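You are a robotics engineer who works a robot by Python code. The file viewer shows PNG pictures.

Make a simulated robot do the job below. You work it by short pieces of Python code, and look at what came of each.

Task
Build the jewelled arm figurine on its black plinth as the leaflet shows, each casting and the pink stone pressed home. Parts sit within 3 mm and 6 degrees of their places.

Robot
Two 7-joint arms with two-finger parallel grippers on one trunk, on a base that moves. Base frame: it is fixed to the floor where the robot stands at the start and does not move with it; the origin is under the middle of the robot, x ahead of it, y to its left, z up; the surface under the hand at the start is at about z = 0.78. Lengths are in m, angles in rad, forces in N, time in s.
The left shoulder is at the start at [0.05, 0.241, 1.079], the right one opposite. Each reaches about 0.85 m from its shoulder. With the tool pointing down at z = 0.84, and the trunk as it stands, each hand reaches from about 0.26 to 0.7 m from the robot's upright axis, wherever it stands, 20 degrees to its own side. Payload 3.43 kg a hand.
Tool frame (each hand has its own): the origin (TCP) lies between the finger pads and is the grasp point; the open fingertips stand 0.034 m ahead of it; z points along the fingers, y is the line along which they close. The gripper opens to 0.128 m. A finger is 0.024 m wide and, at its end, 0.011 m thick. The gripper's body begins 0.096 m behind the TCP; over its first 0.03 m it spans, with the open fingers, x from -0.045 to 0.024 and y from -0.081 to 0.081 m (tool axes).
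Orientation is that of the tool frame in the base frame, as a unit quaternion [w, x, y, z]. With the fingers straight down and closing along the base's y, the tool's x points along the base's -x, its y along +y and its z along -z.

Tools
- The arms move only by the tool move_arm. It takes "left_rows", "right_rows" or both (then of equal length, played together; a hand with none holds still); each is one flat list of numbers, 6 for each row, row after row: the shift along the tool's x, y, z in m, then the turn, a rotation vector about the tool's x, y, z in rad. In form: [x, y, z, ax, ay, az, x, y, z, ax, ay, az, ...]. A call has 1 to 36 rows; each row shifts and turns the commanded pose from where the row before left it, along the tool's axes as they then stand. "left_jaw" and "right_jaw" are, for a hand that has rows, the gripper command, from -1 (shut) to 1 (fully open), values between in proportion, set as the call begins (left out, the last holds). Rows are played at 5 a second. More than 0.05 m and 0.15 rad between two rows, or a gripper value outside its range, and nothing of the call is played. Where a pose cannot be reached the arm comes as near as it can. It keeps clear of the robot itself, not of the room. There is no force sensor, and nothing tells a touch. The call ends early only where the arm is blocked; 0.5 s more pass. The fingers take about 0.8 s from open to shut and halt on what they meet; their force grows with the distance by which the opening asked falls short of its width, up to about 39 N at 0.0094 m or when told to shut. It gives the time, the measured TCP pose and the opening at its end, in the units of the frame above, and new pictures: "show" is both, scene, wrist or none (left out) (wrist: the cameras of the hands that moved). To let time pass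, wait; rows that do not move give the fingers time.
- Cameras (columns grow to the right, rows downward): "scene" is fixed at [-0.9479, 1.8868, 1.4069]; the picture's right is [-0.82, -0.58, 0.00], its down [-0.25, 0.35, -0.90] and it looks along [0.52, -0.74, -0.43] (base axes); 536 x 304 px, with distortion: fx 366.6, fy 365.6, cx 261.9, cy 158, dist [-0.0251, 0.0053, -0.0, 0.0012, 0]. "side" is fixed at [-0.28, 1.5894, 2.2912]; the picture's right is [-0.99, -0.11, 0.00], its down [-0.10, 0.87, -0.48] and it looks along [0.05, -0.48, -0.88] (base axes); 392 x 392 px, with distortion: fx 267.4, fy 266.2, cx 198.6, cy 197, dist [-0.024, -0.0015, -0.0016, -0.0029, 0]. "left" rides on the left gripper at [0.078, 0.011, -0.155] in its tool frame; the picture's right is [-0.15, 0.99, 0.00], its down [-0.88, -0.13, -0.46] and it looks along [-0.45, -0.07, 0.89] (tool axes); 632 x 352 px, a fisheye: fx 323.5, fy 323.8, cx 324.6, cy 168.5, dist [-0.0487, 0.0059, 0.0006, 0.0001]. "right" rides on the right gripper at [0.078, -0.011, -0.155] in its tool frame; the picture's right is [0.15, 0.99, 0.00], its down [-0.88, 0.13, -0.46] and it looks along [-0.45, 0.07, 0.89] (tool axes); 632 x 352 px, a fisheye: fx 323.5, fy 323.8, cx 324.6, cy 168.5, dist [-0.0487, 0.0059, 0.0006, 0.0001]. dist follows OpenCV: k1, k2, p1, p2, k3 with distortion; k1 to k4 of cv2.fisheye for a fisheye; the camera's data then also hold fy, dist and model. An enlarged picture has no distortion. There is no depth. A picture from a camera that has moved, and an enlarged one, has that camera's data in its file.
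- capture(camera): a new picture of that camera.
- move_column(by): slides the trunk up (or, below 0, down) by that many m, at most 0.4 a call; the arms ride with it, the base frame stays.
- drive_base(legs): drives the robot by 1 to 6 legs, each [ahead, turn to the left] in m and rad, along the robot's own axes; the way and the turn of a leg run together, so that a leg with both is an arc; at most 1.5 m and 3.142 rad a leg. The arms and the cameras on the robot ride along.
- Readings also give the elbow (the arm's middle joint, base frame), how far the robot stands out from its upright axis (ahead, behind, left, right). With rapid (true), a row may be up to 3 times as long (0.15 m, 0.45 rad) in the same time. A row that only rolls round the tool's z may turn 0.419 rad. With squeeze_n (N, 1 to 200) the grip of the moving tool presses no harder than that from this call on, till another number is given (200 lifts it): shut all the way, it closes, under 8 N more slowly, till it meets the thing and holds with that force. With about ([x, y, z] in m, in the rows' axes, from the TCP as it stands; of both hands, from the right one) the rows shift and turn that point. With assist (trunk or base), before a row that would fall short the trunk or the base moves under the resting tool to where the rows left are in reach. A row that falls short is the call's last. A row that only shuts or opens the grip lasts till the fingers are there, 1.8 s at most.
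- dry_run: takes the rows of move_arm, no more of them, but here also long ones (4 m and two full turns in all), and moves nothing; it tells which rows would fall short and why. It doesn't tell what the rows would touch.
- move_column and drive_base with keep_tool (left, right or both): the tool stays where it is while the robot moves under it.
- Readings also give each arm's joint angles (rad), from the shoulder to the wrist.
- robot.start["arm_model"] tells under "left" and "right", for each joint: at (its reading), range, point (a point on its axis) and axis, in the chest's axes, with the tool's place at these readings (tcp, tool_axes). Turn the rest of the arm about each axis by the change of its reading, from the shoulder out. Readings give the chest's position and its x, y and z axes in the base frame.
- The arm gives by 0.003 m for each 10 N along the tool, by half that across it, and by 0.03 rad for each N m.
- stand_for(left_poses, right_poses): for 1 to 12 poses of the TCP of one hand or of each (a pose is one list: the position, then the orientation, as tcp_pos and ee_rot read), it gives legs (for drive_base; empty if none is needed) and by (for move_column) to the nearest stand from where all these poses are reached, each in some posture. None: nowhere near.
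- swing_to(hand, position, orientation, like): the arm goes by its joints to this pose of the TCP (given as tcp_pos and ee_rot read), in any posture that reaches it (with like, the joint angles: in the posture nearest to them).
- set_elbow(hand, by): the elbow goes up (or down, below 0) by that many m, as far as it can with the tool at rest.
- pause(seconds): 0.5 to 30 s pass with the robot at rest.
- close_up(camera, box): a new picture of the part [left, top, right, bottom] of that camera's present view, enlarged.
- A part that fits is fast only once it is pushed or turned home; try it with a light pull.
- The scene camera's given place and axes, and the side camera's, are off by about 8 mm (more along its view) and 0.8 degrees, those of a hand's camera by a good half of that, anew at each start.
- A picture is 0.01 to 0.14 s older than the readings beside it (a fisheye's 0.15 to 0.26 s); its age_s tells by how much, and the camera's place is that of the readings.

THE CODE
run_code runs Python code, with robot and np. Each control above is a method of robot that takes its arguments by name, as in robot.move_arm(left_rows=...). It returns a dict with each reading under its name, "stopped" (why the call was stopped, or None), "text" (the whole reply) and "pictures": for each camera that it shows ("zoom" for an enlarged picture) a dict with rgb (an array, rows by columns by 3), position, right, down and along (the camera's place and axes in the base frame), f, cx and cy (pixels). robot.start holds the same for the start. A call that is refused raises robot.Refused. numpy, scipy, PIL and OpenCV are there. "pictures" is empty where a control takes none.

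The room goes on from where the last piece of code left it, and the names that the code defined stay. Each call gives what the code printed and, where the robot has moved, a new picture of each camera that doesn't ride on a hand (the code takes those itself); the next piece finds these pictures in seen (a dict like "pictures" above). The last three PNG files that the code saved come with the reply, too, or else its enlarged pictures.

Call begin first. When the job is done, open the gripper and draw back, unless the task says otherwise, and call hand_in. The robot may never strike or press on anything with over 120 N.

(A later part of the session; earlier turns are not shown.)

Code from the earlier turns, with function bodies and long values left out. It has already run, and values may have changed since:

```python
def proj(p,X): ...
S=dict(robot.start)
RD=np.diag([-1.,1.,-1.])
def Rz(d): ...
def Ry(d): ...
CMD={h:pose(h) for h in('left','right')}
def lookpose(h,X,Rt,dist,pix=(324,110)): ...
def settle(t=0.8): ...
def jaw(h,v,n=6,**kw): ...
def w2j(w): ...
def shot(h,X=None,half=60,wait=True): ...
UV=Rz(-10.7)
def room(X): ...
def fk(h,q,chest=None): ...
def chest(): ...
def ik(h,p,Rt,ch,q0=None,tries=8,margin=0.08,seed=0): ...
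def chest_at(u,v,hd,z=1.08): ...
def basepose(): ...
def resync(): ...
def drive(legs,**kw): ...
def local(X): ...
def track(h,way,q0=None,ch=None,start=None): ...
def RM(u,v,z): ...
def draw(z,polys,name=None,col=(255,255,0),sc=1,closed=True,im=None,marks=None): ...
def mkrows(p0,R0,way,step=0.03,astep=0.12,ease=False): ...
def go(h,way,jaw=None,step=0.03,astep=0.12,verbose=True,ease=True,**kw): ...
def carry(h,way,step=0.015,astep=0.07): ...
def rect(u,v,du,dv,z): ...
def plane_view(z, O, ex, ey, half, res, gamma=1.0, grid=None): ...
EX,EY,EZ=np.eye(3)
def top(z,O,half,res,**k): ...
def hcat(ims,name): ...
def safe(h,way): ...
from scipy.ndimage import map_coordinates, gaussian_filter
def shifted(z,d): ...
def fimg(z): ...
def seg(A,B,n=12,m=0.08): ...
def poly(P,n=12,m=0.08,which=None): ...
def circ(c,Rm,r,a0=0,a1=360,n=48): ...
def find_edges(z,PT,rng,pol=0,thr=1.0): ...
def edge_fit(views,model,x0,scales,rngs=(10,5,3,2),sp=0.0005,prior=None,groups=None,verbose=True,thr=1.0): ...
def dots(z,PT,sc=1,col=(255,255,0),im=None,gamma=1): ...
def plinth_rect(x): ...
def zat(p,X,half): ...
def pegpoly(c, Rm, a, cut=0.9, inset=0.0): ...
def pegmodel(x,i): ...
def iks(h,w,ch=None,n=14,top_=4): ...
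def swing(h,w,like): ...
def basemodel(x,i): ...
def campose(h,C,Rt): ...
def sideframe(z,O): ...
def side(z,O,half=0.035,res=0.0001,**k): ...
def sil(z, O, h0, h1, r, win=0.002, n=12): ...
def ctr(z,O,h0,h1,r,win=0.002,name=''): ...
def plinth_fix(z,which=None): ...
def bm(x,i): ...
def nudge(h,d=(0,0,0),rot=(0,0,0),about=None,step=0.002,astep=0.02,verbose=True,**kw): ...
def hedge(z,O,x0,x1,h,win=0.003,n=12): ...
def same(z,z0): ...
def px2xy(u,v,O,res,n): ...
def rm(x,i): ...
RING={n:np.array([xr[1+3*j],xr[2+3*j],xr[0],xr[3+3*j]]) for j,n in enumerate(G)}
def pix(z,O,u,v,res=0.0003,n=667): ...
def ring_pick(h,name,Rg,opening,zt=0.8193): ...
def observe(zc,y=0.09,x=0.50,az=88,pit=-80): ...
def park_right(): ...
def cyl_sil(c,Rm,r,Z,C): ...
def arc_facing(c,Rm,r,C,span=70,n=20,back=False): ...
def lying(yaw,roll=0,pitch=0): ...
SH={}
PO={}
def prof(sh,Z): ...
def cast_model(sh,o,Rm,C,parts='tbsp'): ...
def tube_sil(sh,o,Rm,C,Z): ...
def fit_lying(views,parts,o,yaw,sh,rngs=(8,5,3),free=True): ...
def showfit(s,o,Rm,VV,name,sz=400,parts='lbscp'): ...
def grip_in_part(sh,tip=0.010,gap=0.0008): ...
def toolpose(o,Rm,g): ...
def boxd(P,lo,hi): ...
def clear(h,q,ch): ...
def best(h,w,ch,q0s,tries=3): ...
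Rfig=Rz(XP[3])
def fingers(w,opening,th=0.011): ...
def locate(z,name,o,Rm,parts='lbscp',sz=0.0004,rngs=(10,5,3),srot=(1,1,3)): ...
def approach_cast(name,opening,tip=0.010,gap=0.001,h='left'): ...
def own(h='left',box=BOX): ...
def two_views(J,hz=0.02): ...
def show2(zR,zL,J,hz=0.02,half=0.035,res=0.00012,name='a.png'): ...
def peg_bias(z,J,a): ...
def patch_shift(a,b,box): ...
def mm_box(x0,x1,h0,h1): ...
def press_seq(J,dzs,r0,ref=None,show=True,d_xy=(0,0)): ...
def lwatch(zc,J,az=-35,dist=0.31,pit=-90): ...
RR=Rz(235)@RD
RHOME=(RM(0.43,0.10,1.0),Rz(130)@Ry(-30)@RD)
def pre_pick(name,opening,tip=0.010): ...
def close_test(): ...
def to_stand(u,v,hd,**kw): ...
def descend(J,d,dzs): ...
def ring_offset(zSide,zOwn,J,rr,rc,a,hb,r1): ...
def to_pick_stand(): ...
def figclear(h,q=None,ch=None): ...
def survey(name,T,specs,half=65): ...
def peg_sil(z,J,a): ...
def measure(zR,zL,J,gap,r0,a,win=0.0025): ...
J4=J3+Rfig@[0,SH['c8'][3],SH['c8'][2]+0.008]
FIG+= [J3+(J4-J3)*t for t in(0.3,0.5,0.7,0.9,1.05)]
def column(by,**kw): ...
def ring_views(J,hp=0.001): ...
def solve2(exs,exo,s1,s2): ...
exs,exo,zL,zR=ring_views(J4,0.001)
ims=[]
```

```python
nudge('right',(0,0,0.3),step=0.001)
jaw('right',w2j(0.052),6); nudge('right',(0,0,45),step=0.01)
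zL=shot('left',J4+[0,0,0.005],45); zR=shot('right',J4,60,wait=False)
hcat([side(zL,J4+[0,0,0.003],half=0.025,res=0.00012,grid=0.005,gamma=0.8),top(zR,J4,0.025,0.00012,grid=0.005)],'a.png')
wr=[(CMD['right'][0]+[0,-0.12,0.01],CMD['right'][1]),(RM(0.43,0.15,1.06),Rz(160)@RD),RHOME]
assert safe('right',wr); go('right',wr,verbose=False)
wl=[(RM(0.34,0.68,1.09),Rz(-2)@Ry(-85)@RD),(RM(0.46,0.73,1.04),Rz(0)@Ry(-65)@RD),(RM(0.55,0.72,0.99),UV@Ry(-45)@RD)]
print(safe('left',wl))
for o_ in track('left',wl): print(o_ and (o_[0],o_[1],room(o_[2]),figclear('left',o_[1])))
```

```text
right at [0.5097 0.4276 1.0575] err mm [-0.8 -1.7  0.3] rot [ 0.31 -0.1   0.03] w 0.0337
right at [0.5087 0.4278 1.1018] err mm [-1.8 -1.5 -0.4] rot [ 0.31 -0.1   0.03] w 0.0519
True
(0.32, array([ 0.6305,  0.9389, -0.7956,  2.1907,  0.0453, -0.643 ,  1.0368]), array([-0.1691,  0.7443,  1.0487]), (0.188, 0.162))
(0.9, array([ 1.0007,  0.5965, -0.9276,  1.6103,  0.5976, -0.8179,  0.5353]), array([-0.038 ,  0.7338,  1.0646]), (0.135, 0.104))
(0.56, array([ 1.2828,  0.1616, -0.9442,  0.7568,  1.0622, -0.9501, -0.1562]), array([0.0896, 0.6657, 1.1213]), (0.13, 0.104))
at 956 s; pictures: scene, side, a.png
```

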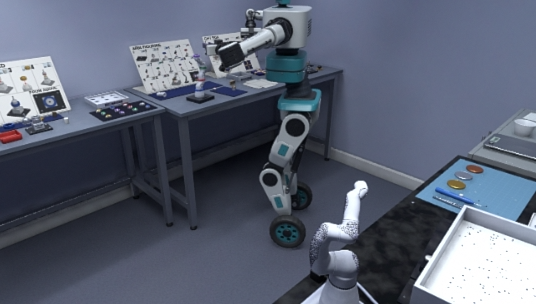

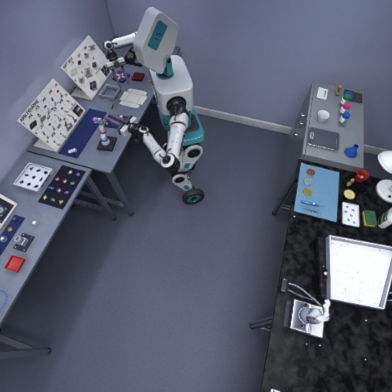

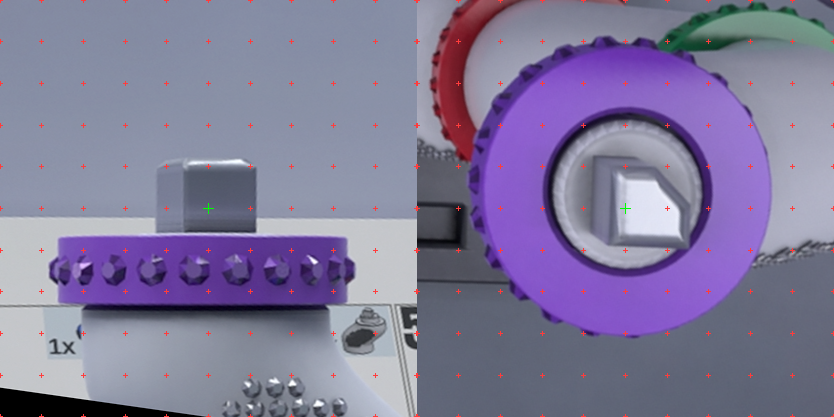

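```python
for w_ in wl:
    go('left',w_,jaw=w2j(0.028)); print(S['left_joint angles'],figclear('left'))
to_stand(0.04,0.262,-6,keep_tool='both'); print(figclear('left'))
o,Rm=PO['c10']; pg,Rg=toolpose(o,lying(-10.4),grip_in_part(SH['c10'],0.007,0.001))
way=[(RM(0.62,0.68,0.92),UV@Ry(-15)@RD),(pg+[0,0,0.05],Rg),(pg,Rg)]
print(safe('left',way))
for o_ in track('left',way): print(o_ and (o_[0],o_[1],room(o_[2]),figclear('left',o_[1])))
```

```text
left at [0.4586 0.6039 1.0916] err mm [-1.7 -1.2  1.6] rot [-0.   -0.22  0.13] w 0.0282
[1.319, 1.086, -1.621, 2.192, -0.305, -0.7, 1.705] (0.189, 0.163)
left at [0.5868 0.6323 1.0418] err mm [-0.7  0.4  1.8] rot [ 0.16 -0.25 -0.04] w 0.0282
[1.67, 0.688, -1.899, 1.613, 0.485, -0.503, 1.328] (0.135, 0.103)
left at [0.6731 0.6035 0.9905] err mm [-1.  -1.9  0.5] rot [-0.13  0.13 -0.05] w 0.0282
[1.632, 0.209, -1.93, 0.761, 1.957, -0.599, -0.122] (0.129, 0.103)
legs [[0, np.float64(-21.91436882823712)], [np.float64(0.09335585839824748), 0], [0, np.float64(-17.386103697919157)]]
stopped: None base (array([0.039 , 0.2624]), np.float64(-6.584294746866519)) [0.563, 0.28, 0.598, 0.473]
0.0282 [2.358, 1.918, -2.304, 2.051, 1.089, -0.956, 0.391] [1.895, 0.597, -2.018, 1.581, -0.764, 1.4, 1.354] [0.5531 0.718  0.9907] [0.4294 0.0957 0.999 ]
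(0.129, 0.103)
True
(0.66, array([ 1.1029,  1.1894, -1.0944,  1.457 ,  1.3102, -1.3423,  0.3495]), array([0.2695, 0.7615, 1.146 ]), (0.142, 0.115))
(0.47, array([ 1.195 ,  0.85  , -1.1465,  0.9544,  1.2935, -1.5382,  0.1767]), array([0.3463, 0.692 , 1.1249]), (0.104, 0.137))
(0.54, array([ 1.0861,  0.7899, -1.0665,  0.8687,  1.2226, -1.464 ,  0.132 ]), array([0.3473, 0.6789, 1.0984]), (0.083, 0.139))
at 972 s; pictures: scene, side
```

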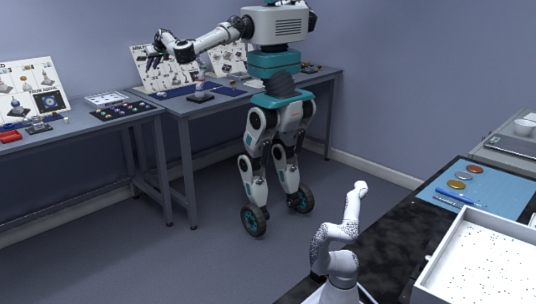

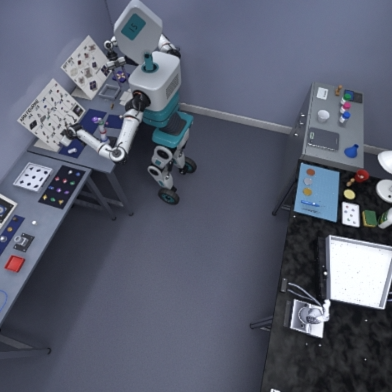

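```python
go('left',way[0]); print(S['left_joint angles'],figclear('left'))
pre_pick('c10',0.028,0.007); print(S['left_joint angles'],figclear('left'))
z,o2,R2=approach_cast('c10',0.028,tip=0.007,gap=0.0008); print(figclear('left'))
a=dots(z,cast_model(SH['c10'],o2,R2,z['position'],'lbscp')); hcat([a],'b.png')
```

```text
left at [0.7349 0.5534 0.9202] err mm [-0.6  0.3  0.2] rot [-0.33 -0.32 -0.22] w 0.0282
[1.829, 1.192, -2.087, 1.47, 1.597, -1.058, 0.386] (0.147, 0.114)
[0.6448 0.6599 0.8236]
left at [0.7555 0.5288 0.8844] err mm [-0.6  0.1  0.8] rot [-0.24 -0.09  0.07] w 0.0282
[1.646, 0.862, -2.04, 0.984, 1.852, -1.255, 0.187] (0.136, 0.135)
left at [0.7561 0.5291 0.854 ] err mm [0.2 0.4 2.4] rot [-0.12 -0.1   0.07] w 0.0282
fit [ 0.0003  0.0002  0.0002  0.5946 -0.0333  0.0133] med px 0.24 n 70 shift mm []
to go [  0.5728  -0.7736 -29.3451] yaw -10.99462131182261
left at [0.7561 0.527  0.8225] err mm [-0.4 -0.9  0.2] rot [-0.15  0.03  0.18] w 0.0282
fit [ 0.0004  0.0002 -0.0002  0.5392  0.1752 -0.0565] med px 0.25 n 70 shift mm []
to go [-0.1901  1.0933  0.5018] yaw -10.939240345684986
left at [0.7554 0.5283 0.8237] err mm [-0.9 -0.7  1.4] rot [-0.05 -0.09  0.18] w 0.0282
fit [ 0.0001 -0.0009  0.0004  0.6689 -0.0387  0.0328] med px 0.20 n 69 shift mm []
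left [ 0.8926 -0.4631  0.2288]
(0.107, 0.137)
at 983 s; pictures: scene, side, b.png
```

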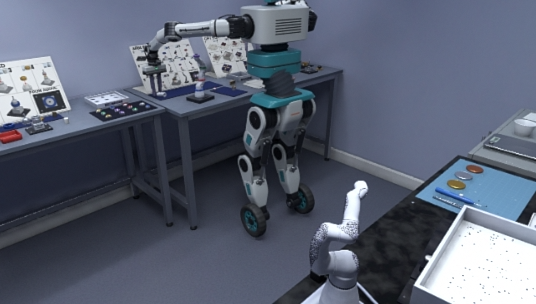

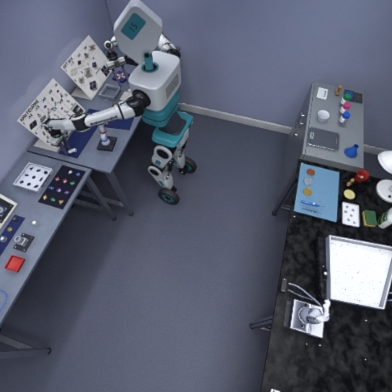

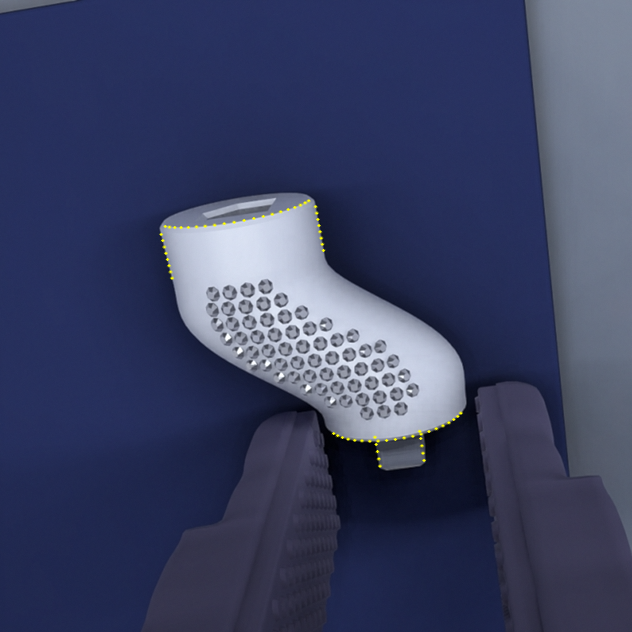

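```python
nudge('left',(0.9,-0.3,0),step=0.001)
z=shot('left',o+Rm@[0,0.01,0.025],85); o2,R2=locate(z,'c10',o,Rm); print('left',(o2+R2@grip_in_part(SH['c10'],0.007,0.0008)-z['pt'])*1000)
close_test()
```

```text
left at [0.7559 0.5274 0.8213] err mm [-1.3 -1.3 -1. ] rot [-0.15  0.03  0.18] w 0.0282
fit [-0.0002 -0.0003 -0.0006  0.5876  0.226  -0.0664] med px 0.26 n 70 shift mm []
left [-0.06  -0.063  0.993]
0.0069
left at [0.7568 0.5279 0.8317] err mm [-0.4 -0.8  1.4] rot [-0.05 -0.09  0.18] w 0.0069
0.0068
at 995 s; pictures: scene, side, a.png
```

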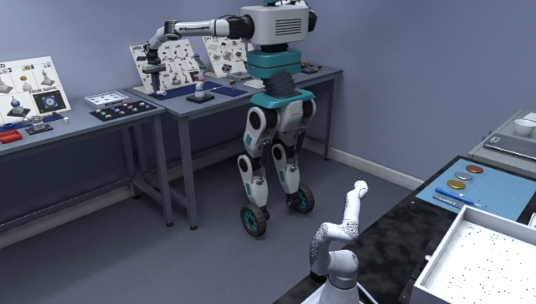

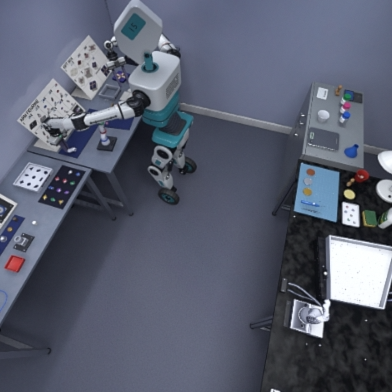

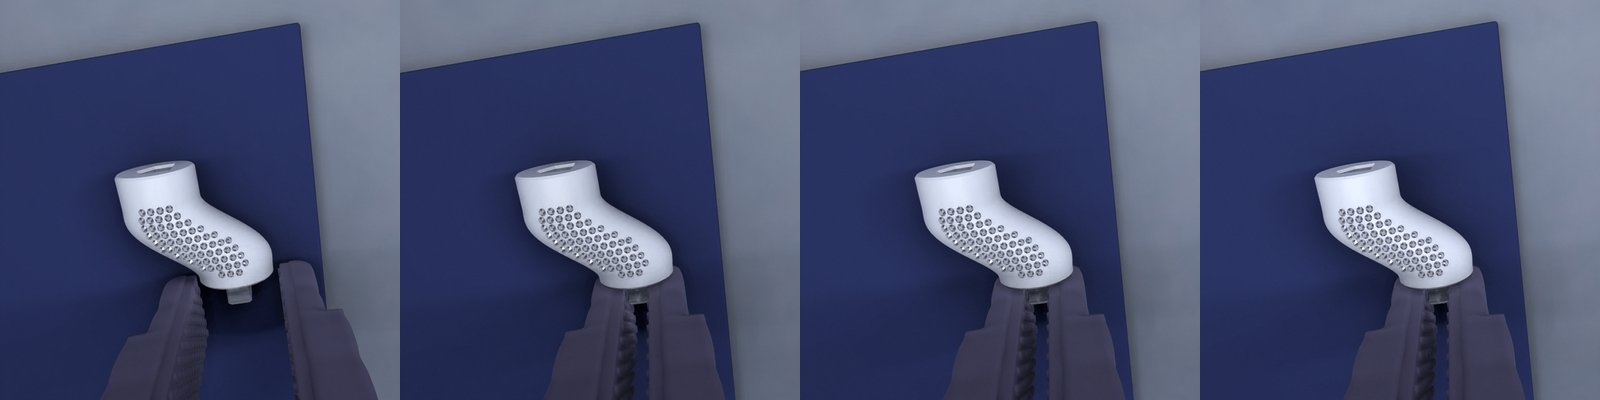

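```python
way=[(CMD['left'][0]+[-0.005,0,0.05],CMD['left'][1]),(RM(0.57,0.69,0.97),UV@Ry(-50)@RD)]
assert safe('left',way); carry('left',way); print(S['left_joint angles'],figclear('left'))
to_stand(-0.055,0.245,34,keep_tool='both')
g=grip_in_part(SH['c10'],0.007,0.0008); pw,Rw=toolpose(J4,Rfig,g); print(pw)
way=[(RM(0.48,0.69,1.06),Rz(0)@Ry(-75)@RD),(RM(0.40,0.66,1.125),Rw),(pw+[0,0.0,0.04],Rw)]
assert safe('left',way+[(pw,Rw)])
for w_ in way: carry('left',w_); print(room(S['left_elbow']),S['left_joint angles'],figclear('left'))
wr=[(RM(0.42,0.16,1.07),Rz(90)@Ry(-70)@RD)]; assert safe('right',wr); go('right',wr,jaw=1)
observe(1.04,y=0.10); print(S['right_joint angles'])
nudge('left',(0,0,-24),step=0.005)
zR,zL=two_views(J4); show2(zR,zL,J4); d=measure(zR,zL,J4,0.016,0.0125,0.00475,0.003)
```

```text
left at [0.7512 0.5289 0.8796] err mm [-1.   0.2 -0.7] rot [-0.05 -0.09  0.18] w 0.0068
left at [0.688  0.5721 0.971 ] err mm [-0.2 -0.1  1. ] rot [ 0.02  0.11 -0.18] w 0.0068
[1.88, 1.766, -2.082, 2.091, 0.843, -0.688, 0.773] (0.096, 0.072)
legs [[0, np.float64(16.769250920885888)], [np.float64(-0.09475921156634025), 0], [0, np.float64(23.815043805661503)]]
stopped: None base (array([-0.0533,  0.2458]), np.float64(33.61647357830559)) [0.801, 0.28, 0.341, 0.605]
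0.0068 [1.574, 0.152, -1.911, 0.766, 1.831, -0.466, -0.012] [2.122, 1.63, -2.058, 1.84, -1.058, 1.662, 1.543] [0.5707 0.6873 0.9708] [0.4285 0.0941 0.9993]
[0.4832 0.449  1.083 ]
left at [0.5999 0.5895 1.0614] err mm [0.1 0.6 1.4] rot [-0.05  0.11  0.25] w 0.0068
[-0.0193  0.7598  1.1643] [1.478, 0.63, -1.66, 1.648, 0.173, -0.63, 1.443] (0.095, 0.061)
left at [0.516  0.5739 1.1253] err mm [ 0.4 -0.4  0.3] rot [0.09 0.32 0.1 ] w 0.0068
[-0.091   0.7761  1.1334] [1.302, 0.852, -1.47, 2.044, -0.208, -0.761, 1.581] (0.137, 0.105)
left at [0.4838 0.4492 1.1245] err mm [0.6 0.2 1.5] rot [0.09 0.32 0.26] w 0.0068
[-0.0101  0.7435  1.1131] [1.281, 0.559, -1.522, 2.203, -0.232, -1.208, 1.503] (0.11, 0.115)
right at [0.4437 0.0802 1.0706] err mm [1.3 1.  0.6] rot [-0.39  0.02  0.11] w 0.1279
right at [0.4939 0.2676 1.0892] err mm [-0.5  1.2 -0.2] rot [-0.1  -0.05  0.05] w 0.1279
elbow [ 0.3466 -0.1392  1.2038]
[2.014, 1.386, -2.236, 2.028, 0.033, 0.508, 1.398]
left at [0.4838 0.4487 1.1005] err mm [ 0.6 -0.3  1.5] rot [0.17 0.32 0.18] w 0.0068
R peg (expect 9.56) edges [-4.2   5.18] centre 0.49 width 9.38
R cast edges [-14.86  10.12] centre -2.37 width 24.98
L peg (expect 11.09) edges [-3.95  5.39] centre 0.72 width 9.33
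L cast edges [-12.46  12.74] centre 0.14 width 25.20
casting - peg (mm) [-2.8027  1.194 ]
at 1028 s; pictures: scene, side, a.png
```

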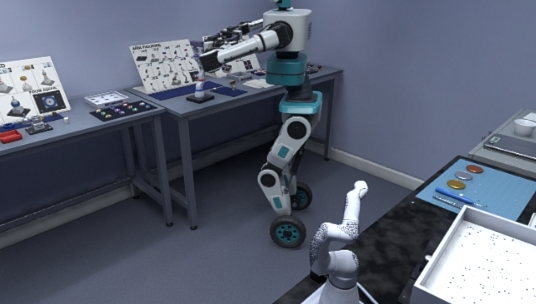

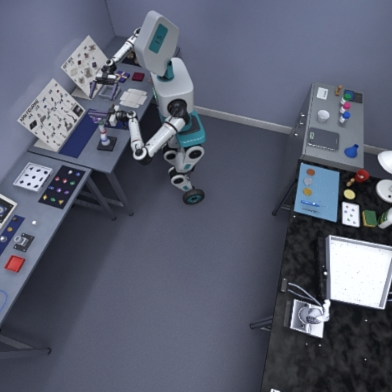

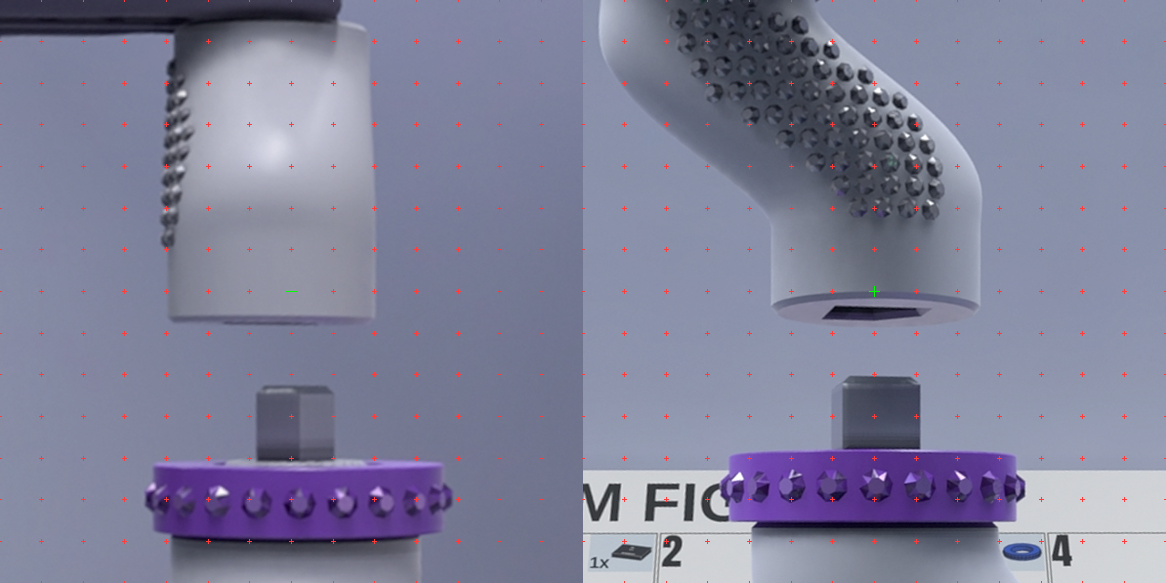

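```python
from scipy.signal import find_peaks
def sil(z,O,h0,h1,r,win=0.002,n=12,frac=0.3):
    ex=sideframe(z,O)[0]; F=fimg(z); out=[]
    for sg in(-1,1):
        s=sg*(r+np.arange(-win,win,0.00002)); hs=np.linspace(h0,h1,n)
        X=np.asarray(O)+s[None,:,None]*ex+hs[:,None,None]*EZ; u=proj(z,X.reshape(-1,3))
        P=np.stack([map_coordinates(F[...,c],[u[:,1],u[:,0]],order=1).reshape(n,-1).mean(0) for c in range(3)],-1)
        g=np.linalg.norm(P[16:]-P[:-16],axis=1); pk,_=find_peaks(g,height=g.max()*frac,prominence=g.max()*0.15)
        out.append(s[8:-8][pk[-1] if len(pk) else g.argmax()])
    return np.array(out)
d=measure(zR,zL,J4,0.016,0.0125,0.00475,0.003)
nudge('left',(2.6,-0.5,-5.8),step=0.002)
zR,zL=two_views(J4); show2(zR,zL,J4); d=measure(zR,zL,J4,0.0115,0.0125,0.00475,0.0018)
```

```text
R peg (expect 9.56) edges [-4.2   5.18] centre 0.49 width 9.38
R cast edges [-14.86  10.12] centre -2.37 width 24.98
L peg (expect 11.09) edges [-5.29  5.39] centre 0.05 width 10.67
L cast edges [-12.46  12.74] centre 0.14 width 25.20
casting - peg (mm) [-2.8374  0.5162]
left at [0.4842 0.4483 1.0941] err mm [-1.6 -0.2  0.9] rot [0.17 0.32 0.18] w 0.0068
R peg (expect 9.57) edges [-4.18  5.18] centre 0.50 width 9.37
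R cast edges [-12.74  12.32] centre -0.21 width 25.06
L peg (expect 11.08) edges [-5.2   5.52] centre 0.16 width 10.72
L cast edges [-11.82  13.24] centre 0.71 width 25.06
casting - peg (mm) [-0.7317 -0.407 ]
at 1031 s; pictures: scene, side, a.png
```

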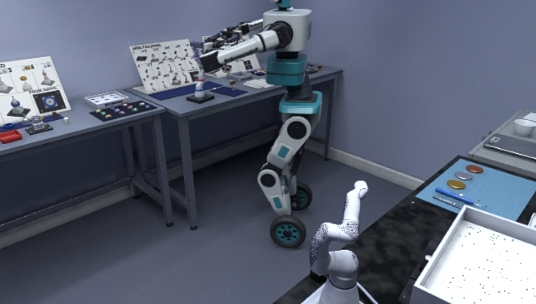

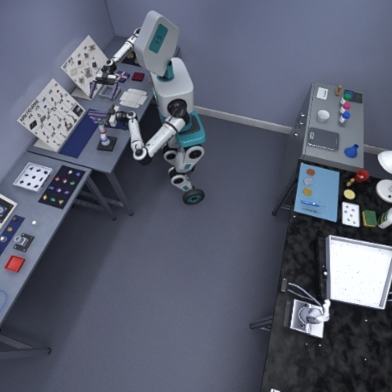

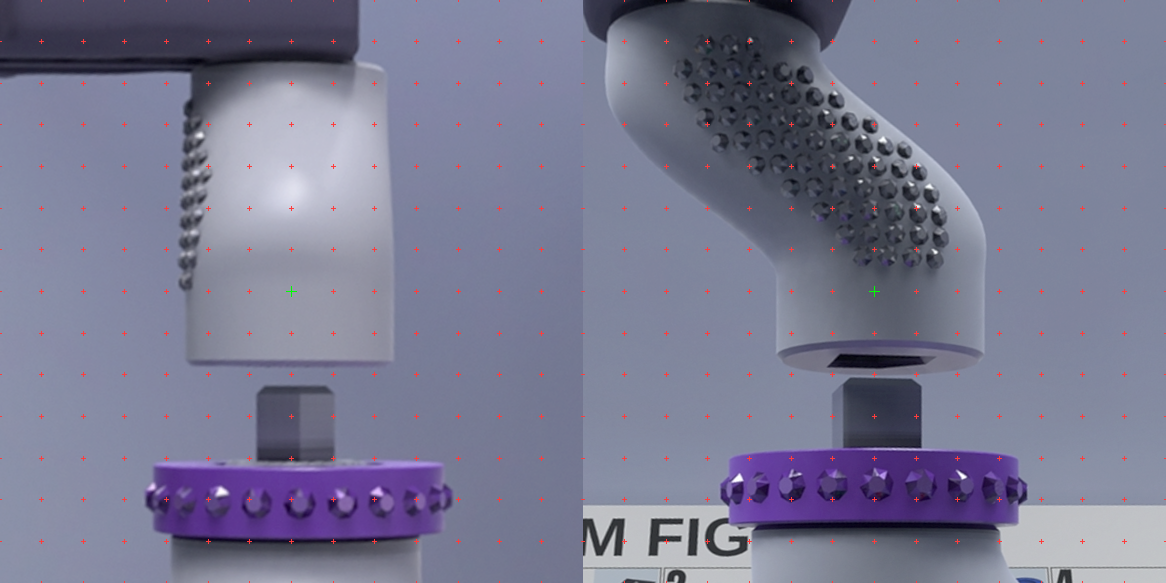

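```python
for it in range(3):
    nudge('left',(-0.75*d[0],-0.75*d[1],0),step=0.001)
    zR,zL=two_views(J4); d=measure(zR,zL,J4,0.0115,0.0125,0.00475,0.0018)
    if np.abs(d).max()<0.3: break
descend(J4,d*0.7,(-4.7,-5.0))
```

```text
left at [0.4856 0.4491 1.0943] err mm [-0.7  0.3  1.1] rot [0.17 0.32 0.02] w 0.0068
R peg (expect 9.57) edges [-4.18  5.16] centre 0.49 width 9.35
R cast edges [-11.88  13.1 ] centre 0.61 width 24.98
L peg (expect 11.11) edges [-4.97  5.77] centre 0.40 width 10.75
L cast edges [-12.32  12.6 ] centre 0.14 width 24.92
casting - peg (mm) [0.1323 0.2374]
left at [0.4869 0.4495 1.0924] err mm [ 0.7  0.8 -0. ] rot [0.08 0.24 0.27] w 0.0068
left at [0.4861 0.4487 1.0888] err mm [-0.1  0.   1.1] rot [0.   0.24 0.18] w 0.0068
left at [0.4866 0.447  1.0835] err mm [ 0.4 -1.7  0.8] rot [0.08 0.16 0.1 ] w 0.0068
at 1039 s; pictures: scene, side, a.png
```

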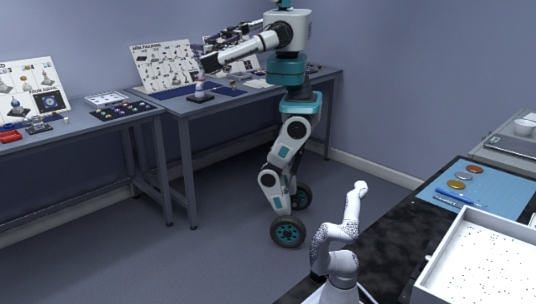

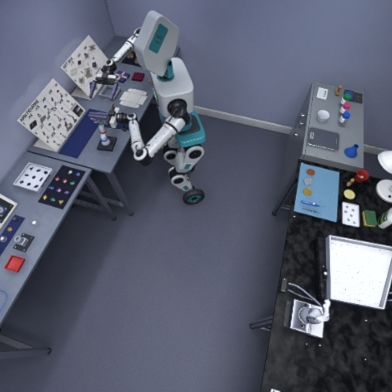

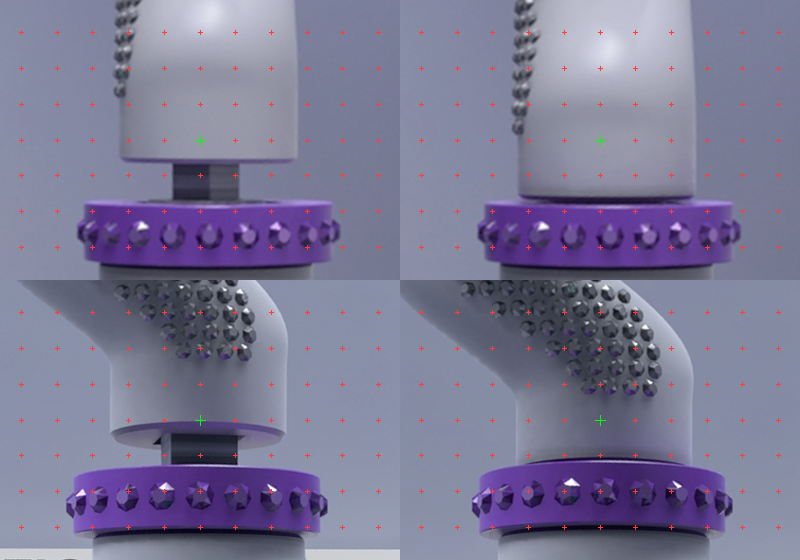

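```python
ref=press_seq(J4,[-1,-1,-0.7],0.0125,show=False)
press_seq(J4,[2.6,1.0,0.5,-1.5],0.0125,ref);
```

```text
left at [0.4865 0.4474 1.0834] err mm [ 0.3 -1.3  1.7] rot [0.   0.24 0.18] w 0.0068
   dz -1 casting vs ring: R [-0.01 -0.02] L [-0.04 -0.01]  ring in R [0.07 0.06]
left at [0.4863 0.4473 1.0833] err mm [ 0.1 -1.4  2.6] rot [0.   0.   0.35] w 0.0068
   dz -1 casting vs ring: R [-0.05 -0.02] L [-0.05  0.  ]  ring in R [-0.06 -0.04]
left at [0.4862 0.4473 1.0833] err mm [-0.  -1.4  3.3] rot [ 0.08 -0.    0.26] w 0.0068
   dz -0.7 casting vs ring: R [-0.08 -0.07] L [-0.03  0.07]  ring in R [-0.3 -0. ]
left at [0.4862 0.4497 1.0818] err mm [-0.   1.  -0.8] rot [0.08 0.08 0.27] w 0.0068
   dz 2.6 casting vs ring: R [ 0.02 -0.03] L [-0.02  0.1 ]  ring in R [-0.2   0.01]
left at [0.4863 0.4497 1.0819] err mm [ 0.1  1.  -1.7] rot [0.08 0.16 0.26] w 0.0068
   dz 1.0 casting vs ring: R [0.04 0.04] L [0.01 0.12]  ring in R [-0.06  0.15]
left at [0.4861 0.449  1.0824] err mm [-0.1  0.3 -1.7] rot [0.09 0.32 0.1 ] w 0.0068
   dz 0.5 casting vs ring: R [0.05 0.03] L [0.01 0.12]  ring in R [-0.06  0.13]
left at [0.4862 0.4486 1.0824] err mm [-0.  -0.1 -0.2] rot [0.17 0.32 0.18] w 0.0068
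   dz -1.5 casting vs ring: R [0.02 0.04] L [0.02 0.1 ]  ring in R [0.   0.11]
at 1053 s; pictures: scene, side, a.png
```

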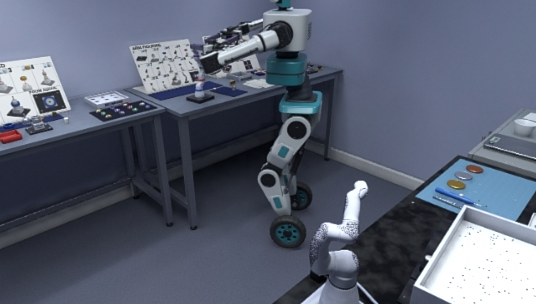

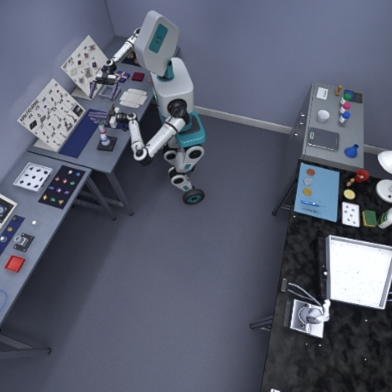

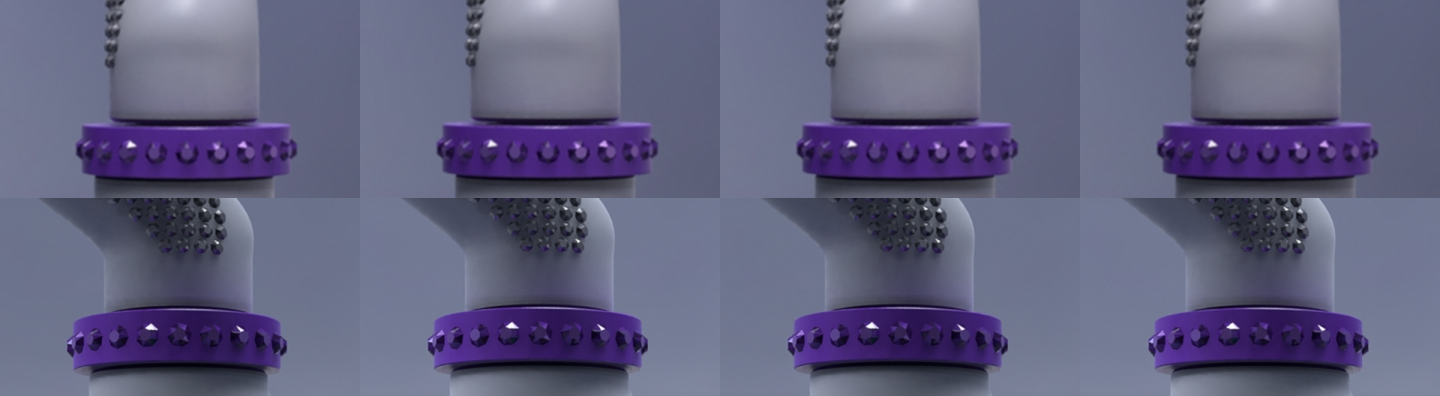

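```python
jaw('left',w2j(0.028),6)
go('left',(CMD['left'][0]+[-0.015,0,0.025],CMD['left'][1]),step=0.006)
J5=J4+Rfig@[0,SH['c10'][3],SH['c10'][2]]; print(J5)
FIG+= [J4+(J5-J4)*t for t in(0.4,0.8,1.1)]
zR,zL=two_views(J5,0.0); show2(zR,zL,J5,0.0,half=0.025,res=0.0001,name='b.png')
nudge('left',(-10,10,15),step=0.01)
wl=lwatch(1.06,J5,az=-24,dist=0.295); assert safe('left',[wl]); go('left',wl,jaw=w2j(0.02),step=0.02); print(S['left_joint angles'])
CUP=np.array([0.4643,0.1702,0.795]); STONE=np.array([0.5573,0.2409,0.792])
w=lookpose('right',np.array([0.51,0.205,0.795]),Rz(125)@Ry(-50)@RD,0.30,(324,70))
way=[(np.array([0.50,0.16,1.02]),Rz(110)@Ry(-60)@RD),w]; print(room(w[0]),w[0]-w[1][:,2]*0.155+w[1][:,0]*0.0775)
assert safe('right',way); go('right',way); p=shot('right'); zc=zat(p,CUP,30); zs_=zat(p,STONE,30)
hcat([side(zc,CUP,half=0.025,res=0.0001,grid=0.005,gamma=0.8),side(zs_,STONE,half=0.025,res=0.0001,grid=0.005,gamma=0.8)],'a.png'); print(p['position'])
```

```text
left at [0.4716 0.4501 1.1086] err mm [0.4 1.4 1. ] rot [0.09 0.32 0.1 ] w 0.0276
[0.5102 0.4483 1.0702]
left at [0.4606 0.4591 1.1238] err mm [-0.6  0.4  1.2] rot [0.09 0.32 0.26] w 0.0276
left at [0.3779 0.4929 1.1373] err mm [ 0.3 -2.  -0.2] rot [-0.2   0.21  0.25] w 0.0199
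[1.262, 1.204, -1.449, 2.459, -0.236, -0.436, 1.616]
[0.5244 0.2299 0.9065] [ 0.6547 -0.0095  0.9467]
right at [0.5579 0.1291 0.9061] err mm [-0.1  0.6 -0.4] rot [0.06 0.1  0.08] w 0.1279
[ 0.6567 -0.0021  0.9435]
at 1066 s; pictures: scene, side, b.png, a.png
```

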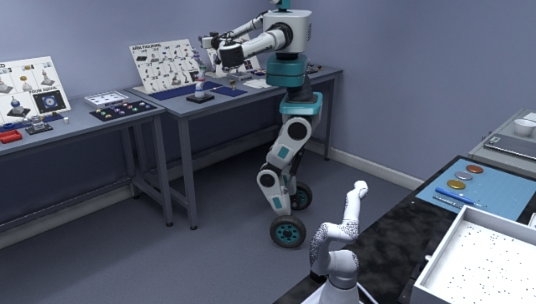

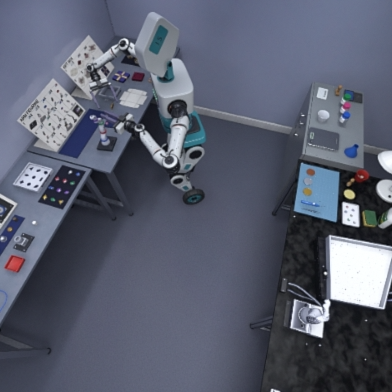

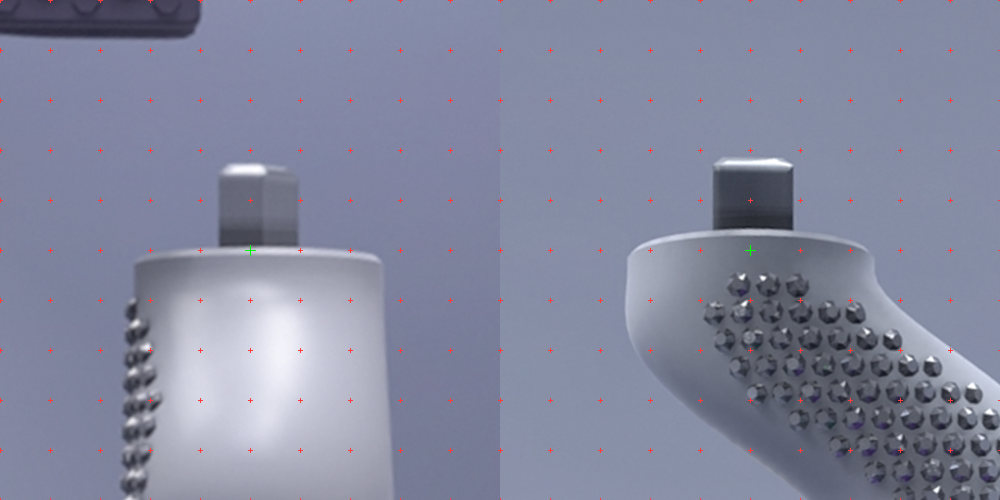

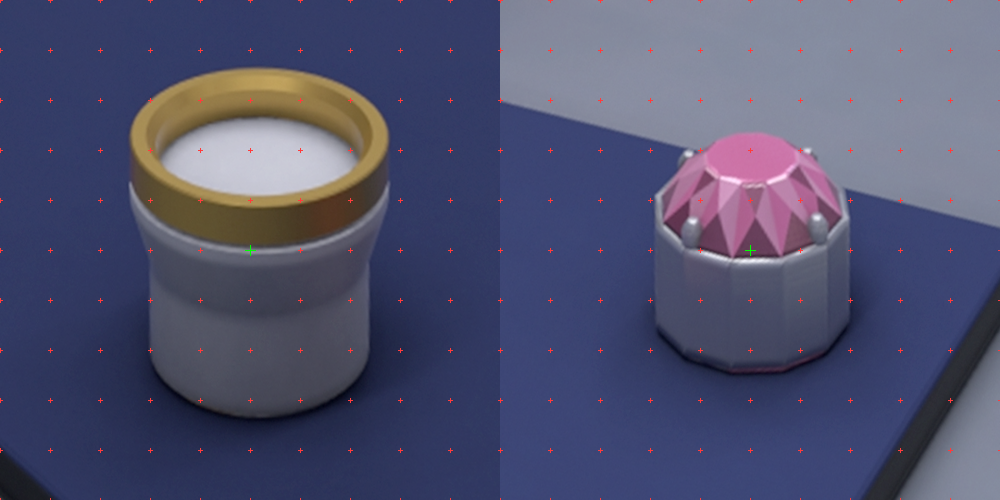

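```python
RING['cup']=np.array([0.4643,0.1702,0.806,0.013])
way=[(np.array([0.50,0.16,0.93]),Rz(170)@Ry(-10)@RD),(np.r_[CUP[:2],0.89],RR)]
assert safe('right',way); go('right',way,jaw=w2j(0.044)); print(S['right_joint angles'])
z0,z1=ring_pick('right','cup',RR,0.044,zt=0.8275)
hcat([z0['rgb'],z1['rgb']],'a.png')
```

```text
right at [0.465  0.1709 0.8902] err mm [0.7 0.7 0.2] rot [0.05 0.15 0.03] w 0.0434
[1.915, 0.953, -2.162, 2.023, -1.52, 1.21, 0.44]
right at [0.4648 0.1724 0.8614] err mm [ 0.5  2.2 -1.1] rot [-0.    0.26  0.03] w 0.0434
fit [0.4651 0.1724 0.013 ] med px 0.13 n 57 shift mm []
right at [0.4657 0.1709 0.8281] err mm [1.1 0.1 0.6] rot [ 0.05  0.15 -0.08] w 0.0434
width 0.0249
right at [0.4659 0.1708 0.838 ] err mm [ 1.3 -0.  -1.5] rot [0.05 0.15 0.03] w 0.0249
at 1082 s; pictures: scene, side, a.png
```

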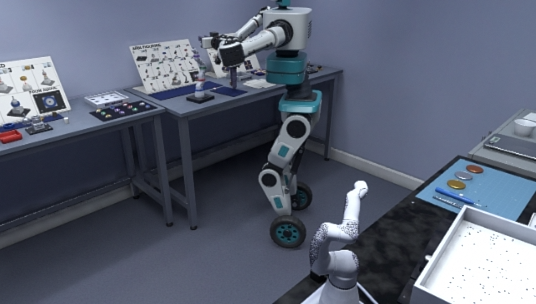

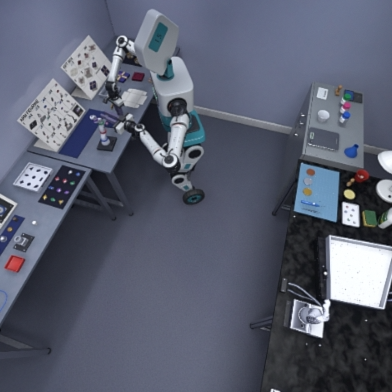

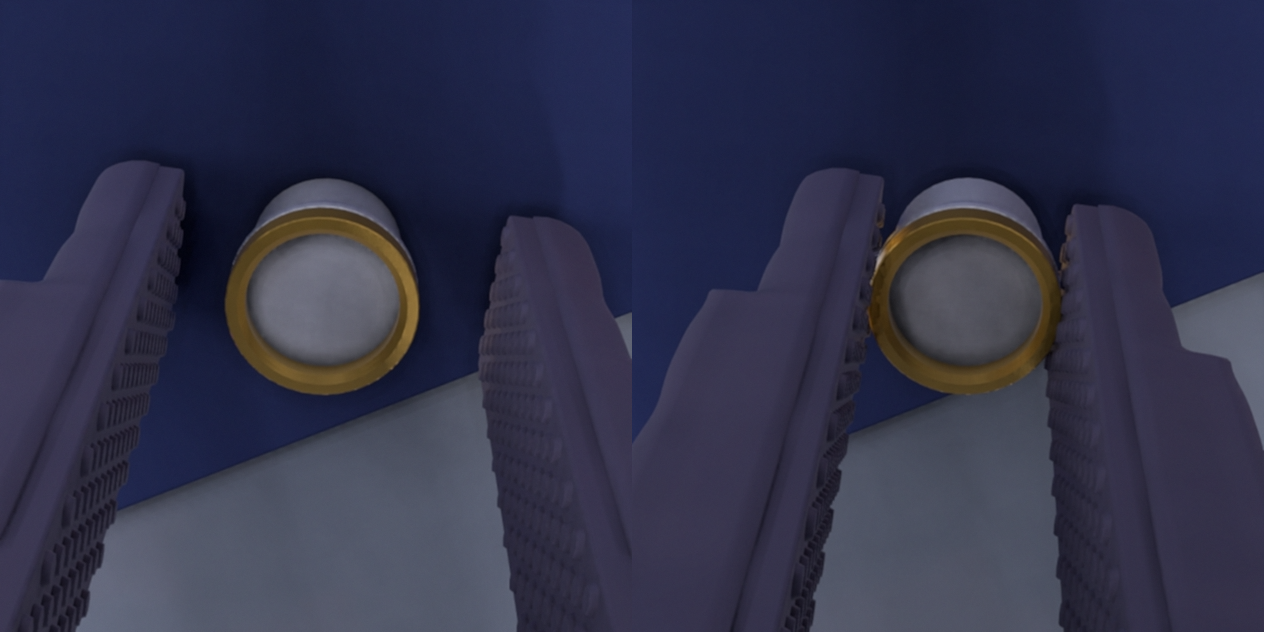

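```python
Rshow=Rz(137)@Ry(-35)@Rz(-137)@RR; print(Rshow[:,2])
Xc=np.array([0.46,0.33,1.13]); wshow=(Xc-0.0435*Rshow[:,2],Rshow)
way=[(np.r_[CMD['right'][0][:2],0.88],RR),(np.array([0.48,0.22,1.12]),RR),wshow]
assert safe('right',way); carry('right',way); print(S['right_joint angles'])
zL=shot('left',Xc,35); zR=shot('right',wait=False); Xm=zR['pt']+0.0435*zR['Rt'][:,2]
Rt=zR['Rt']
hcat([zL['rgb'],plane_view(zL,Xm,Rt[:,0],-Rt[:,1],0.016,0.00005,gamma=0.7,grid=0.005)],'a.png'); zShow=(zL,zR)
```

```text
[-0.4195  0.3912 -0.8192]
right at [0.4653 0.1702 0.8798] err mm [ 0.7 -0.6 -0.2] rot [ 0.05  0.15 -0.08] w 0.0249
right at [0.4799 0.2198 1.1191] err mm [-0.1 -0.2 -0.9] rot [0.05 0.15 0.03] w 0.0249
right at [0.4791 0.3135 1.1652] err mm [ 0.9  0.5 -0.4] rot [-0.12 -0.17 -0.21] w 0.0249
[1.955, 0.675, -1.648, 1.321, -0.731, 1.623, 0.192]
at 1091 s; pictures: scene, side, a.png
```

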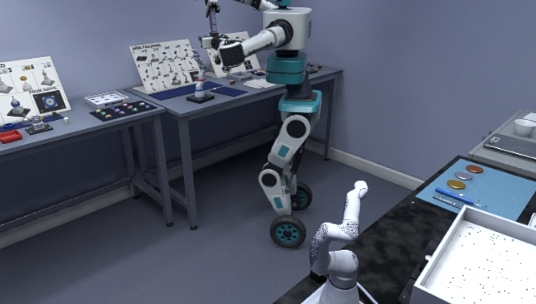

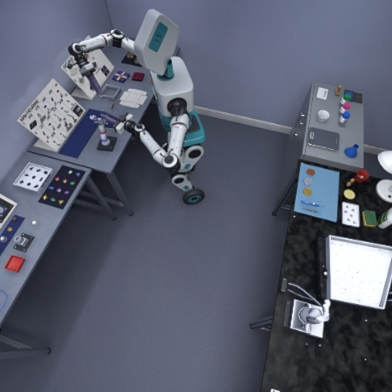

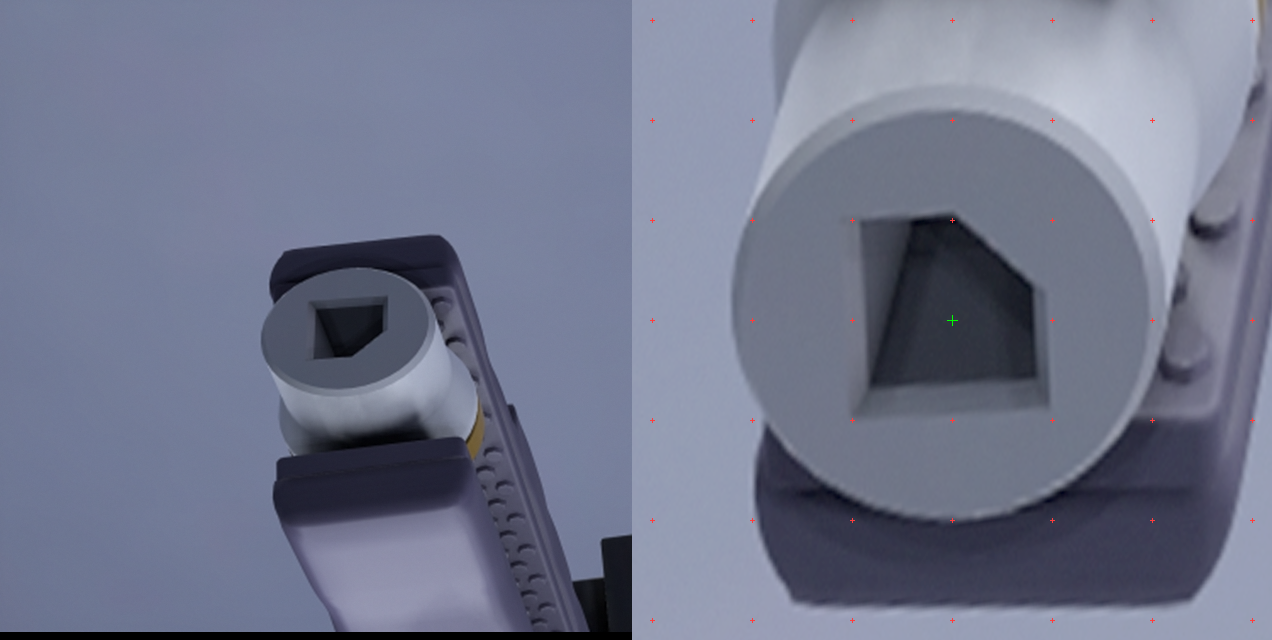

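```python
Cp=np.array([0.475,0.19]); Rd=Rz(135)@RD
way=[(np.array([0.48,0.22,1.12]),RR),(np.r_[Cp,0.90],RR),(np.r_[Cp,0.85],Rd)]
assert safe('right',way+[(np.r_[Cp,0.8275],Rd),(np.r_[Cp,0.87],Rd),(np.r_[Cp,0.87],Rz(290)@RD)]); carry('right',way); print(S['right_joint angles'])
go('right',(np.r_[Cp,0.827],Rd),step=0.004)
jaw('right',w2j(0.044),6)
go('right',(np.r_[Cp,0.865],Rd),step=0.01)
go('right',[(np.r_[Cp,0.865],Rz(215)@RD),(np.r_[Cp,0.865],Rz(290)@RD)],astep=0.14)
RING['cup']=np.r_[Cp,0.806,0.013]
z0,z1=ring_pick('right','cup',Rz(290)@RD,0.044,zt=0.8275)
RR2=Rz(240)@RD
Rshow=Rz(137)@Ry(-35)@Rz(-137)@RR2; wshow=(Xc-0.0435*Rshow[:,2],Rshow)
way=[(np.r_[CMD['right'][0][:2],0.88],RR2),(np.array([0.48,0.22,1.12]),RR2),wshow]
assert safe('right',way); carry('right',way); print(S['right_joint angles'])
zL=shot('left',Xc,35); zR=shot('right',wait=False); Xm=zR['pt']+0.0435*zR['Rt'][:,2]; Rt=zR['Rt']
hcat([z1['rgb'],plane_view(zL,Xm,Rt[:,0],-Rt[:,1],0.016,0.00005,gamma=0.7,grid=0.005)],'a.png'); zShow=(zL,zR)
```

```text
right at [0.4807 0.2214 1.1187] err mm [ 0.7  1.4 -1.3] rot [-0.15  0.05  0.03] w 0.0249
right at [0.4737 0.1909 0.8999] err mm [-1.3  0.9 -0.1] rot [-0.2  -0.11  0.03] w 0.0249
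right at [0.4743 0.1893 0.8487] err mm [-0.7 -0.7 -1.3] rot [0.   0.   0.08] w 0.0249
[1.712, 0.873, -2.096, 1.911, -1.623, 1.15, 2.21]
right at [0.4735 0.1904 0.8257] err mm [-1.5  0.4 -1.3] rot [0.   0.   0.08] w 0.0249
right at [0.4741 0.1897 0.8635] err mm [-0.9 -0.3 -1.5] rot [0.   0.   0.08] w 0.0442
right at [0.4737 0.1898 0.8631] err mm [-1.3 -0.2 -1.9] rot [-0.23 -0.12 -0.05] w 0.0442
right at [0.4738 0.1901 0.8609] err mm [-1.2  0.1 -1.6] rot [-0.23 -0.12 -0.05] w 0.0442
fit [0.4741 0.1912 0.0133] med px 0.74 n 60 shift mm []
right at [0.4753 0.1909 0.8262] err mm [-0.2 -0.3 -1.3] rot [-0.23 -0.12 -0.05] w 0.0442
width 0.025
right at [0.4754 0.19   0.8379] err mm [-0.1 -1.2 -1.6] rot [-0.09  0.07  0.04] w 0.025
right at [0.4748 0.1906 0.8792] err mm [-0.7 -0.6 -0.8] rot [ 0.16 -0.04  0.26] w 0.025
right at [0.4796 0.2208 1.1174] err mm [-0.4  0.8 -2.6] rot [ 0.16 -0.04  0.26] w 0.025
right at [0.4768 0.3153 1.1648] err mm [-1.4  2.3 -0.8] rot [-0.24 -0.21 -0.14] w 0.025
[1.97, 0.674, -1.677, 1.328, -0.716, 1.607, 0.099]
at 1138 s; pictures: scene, side, a.png
```

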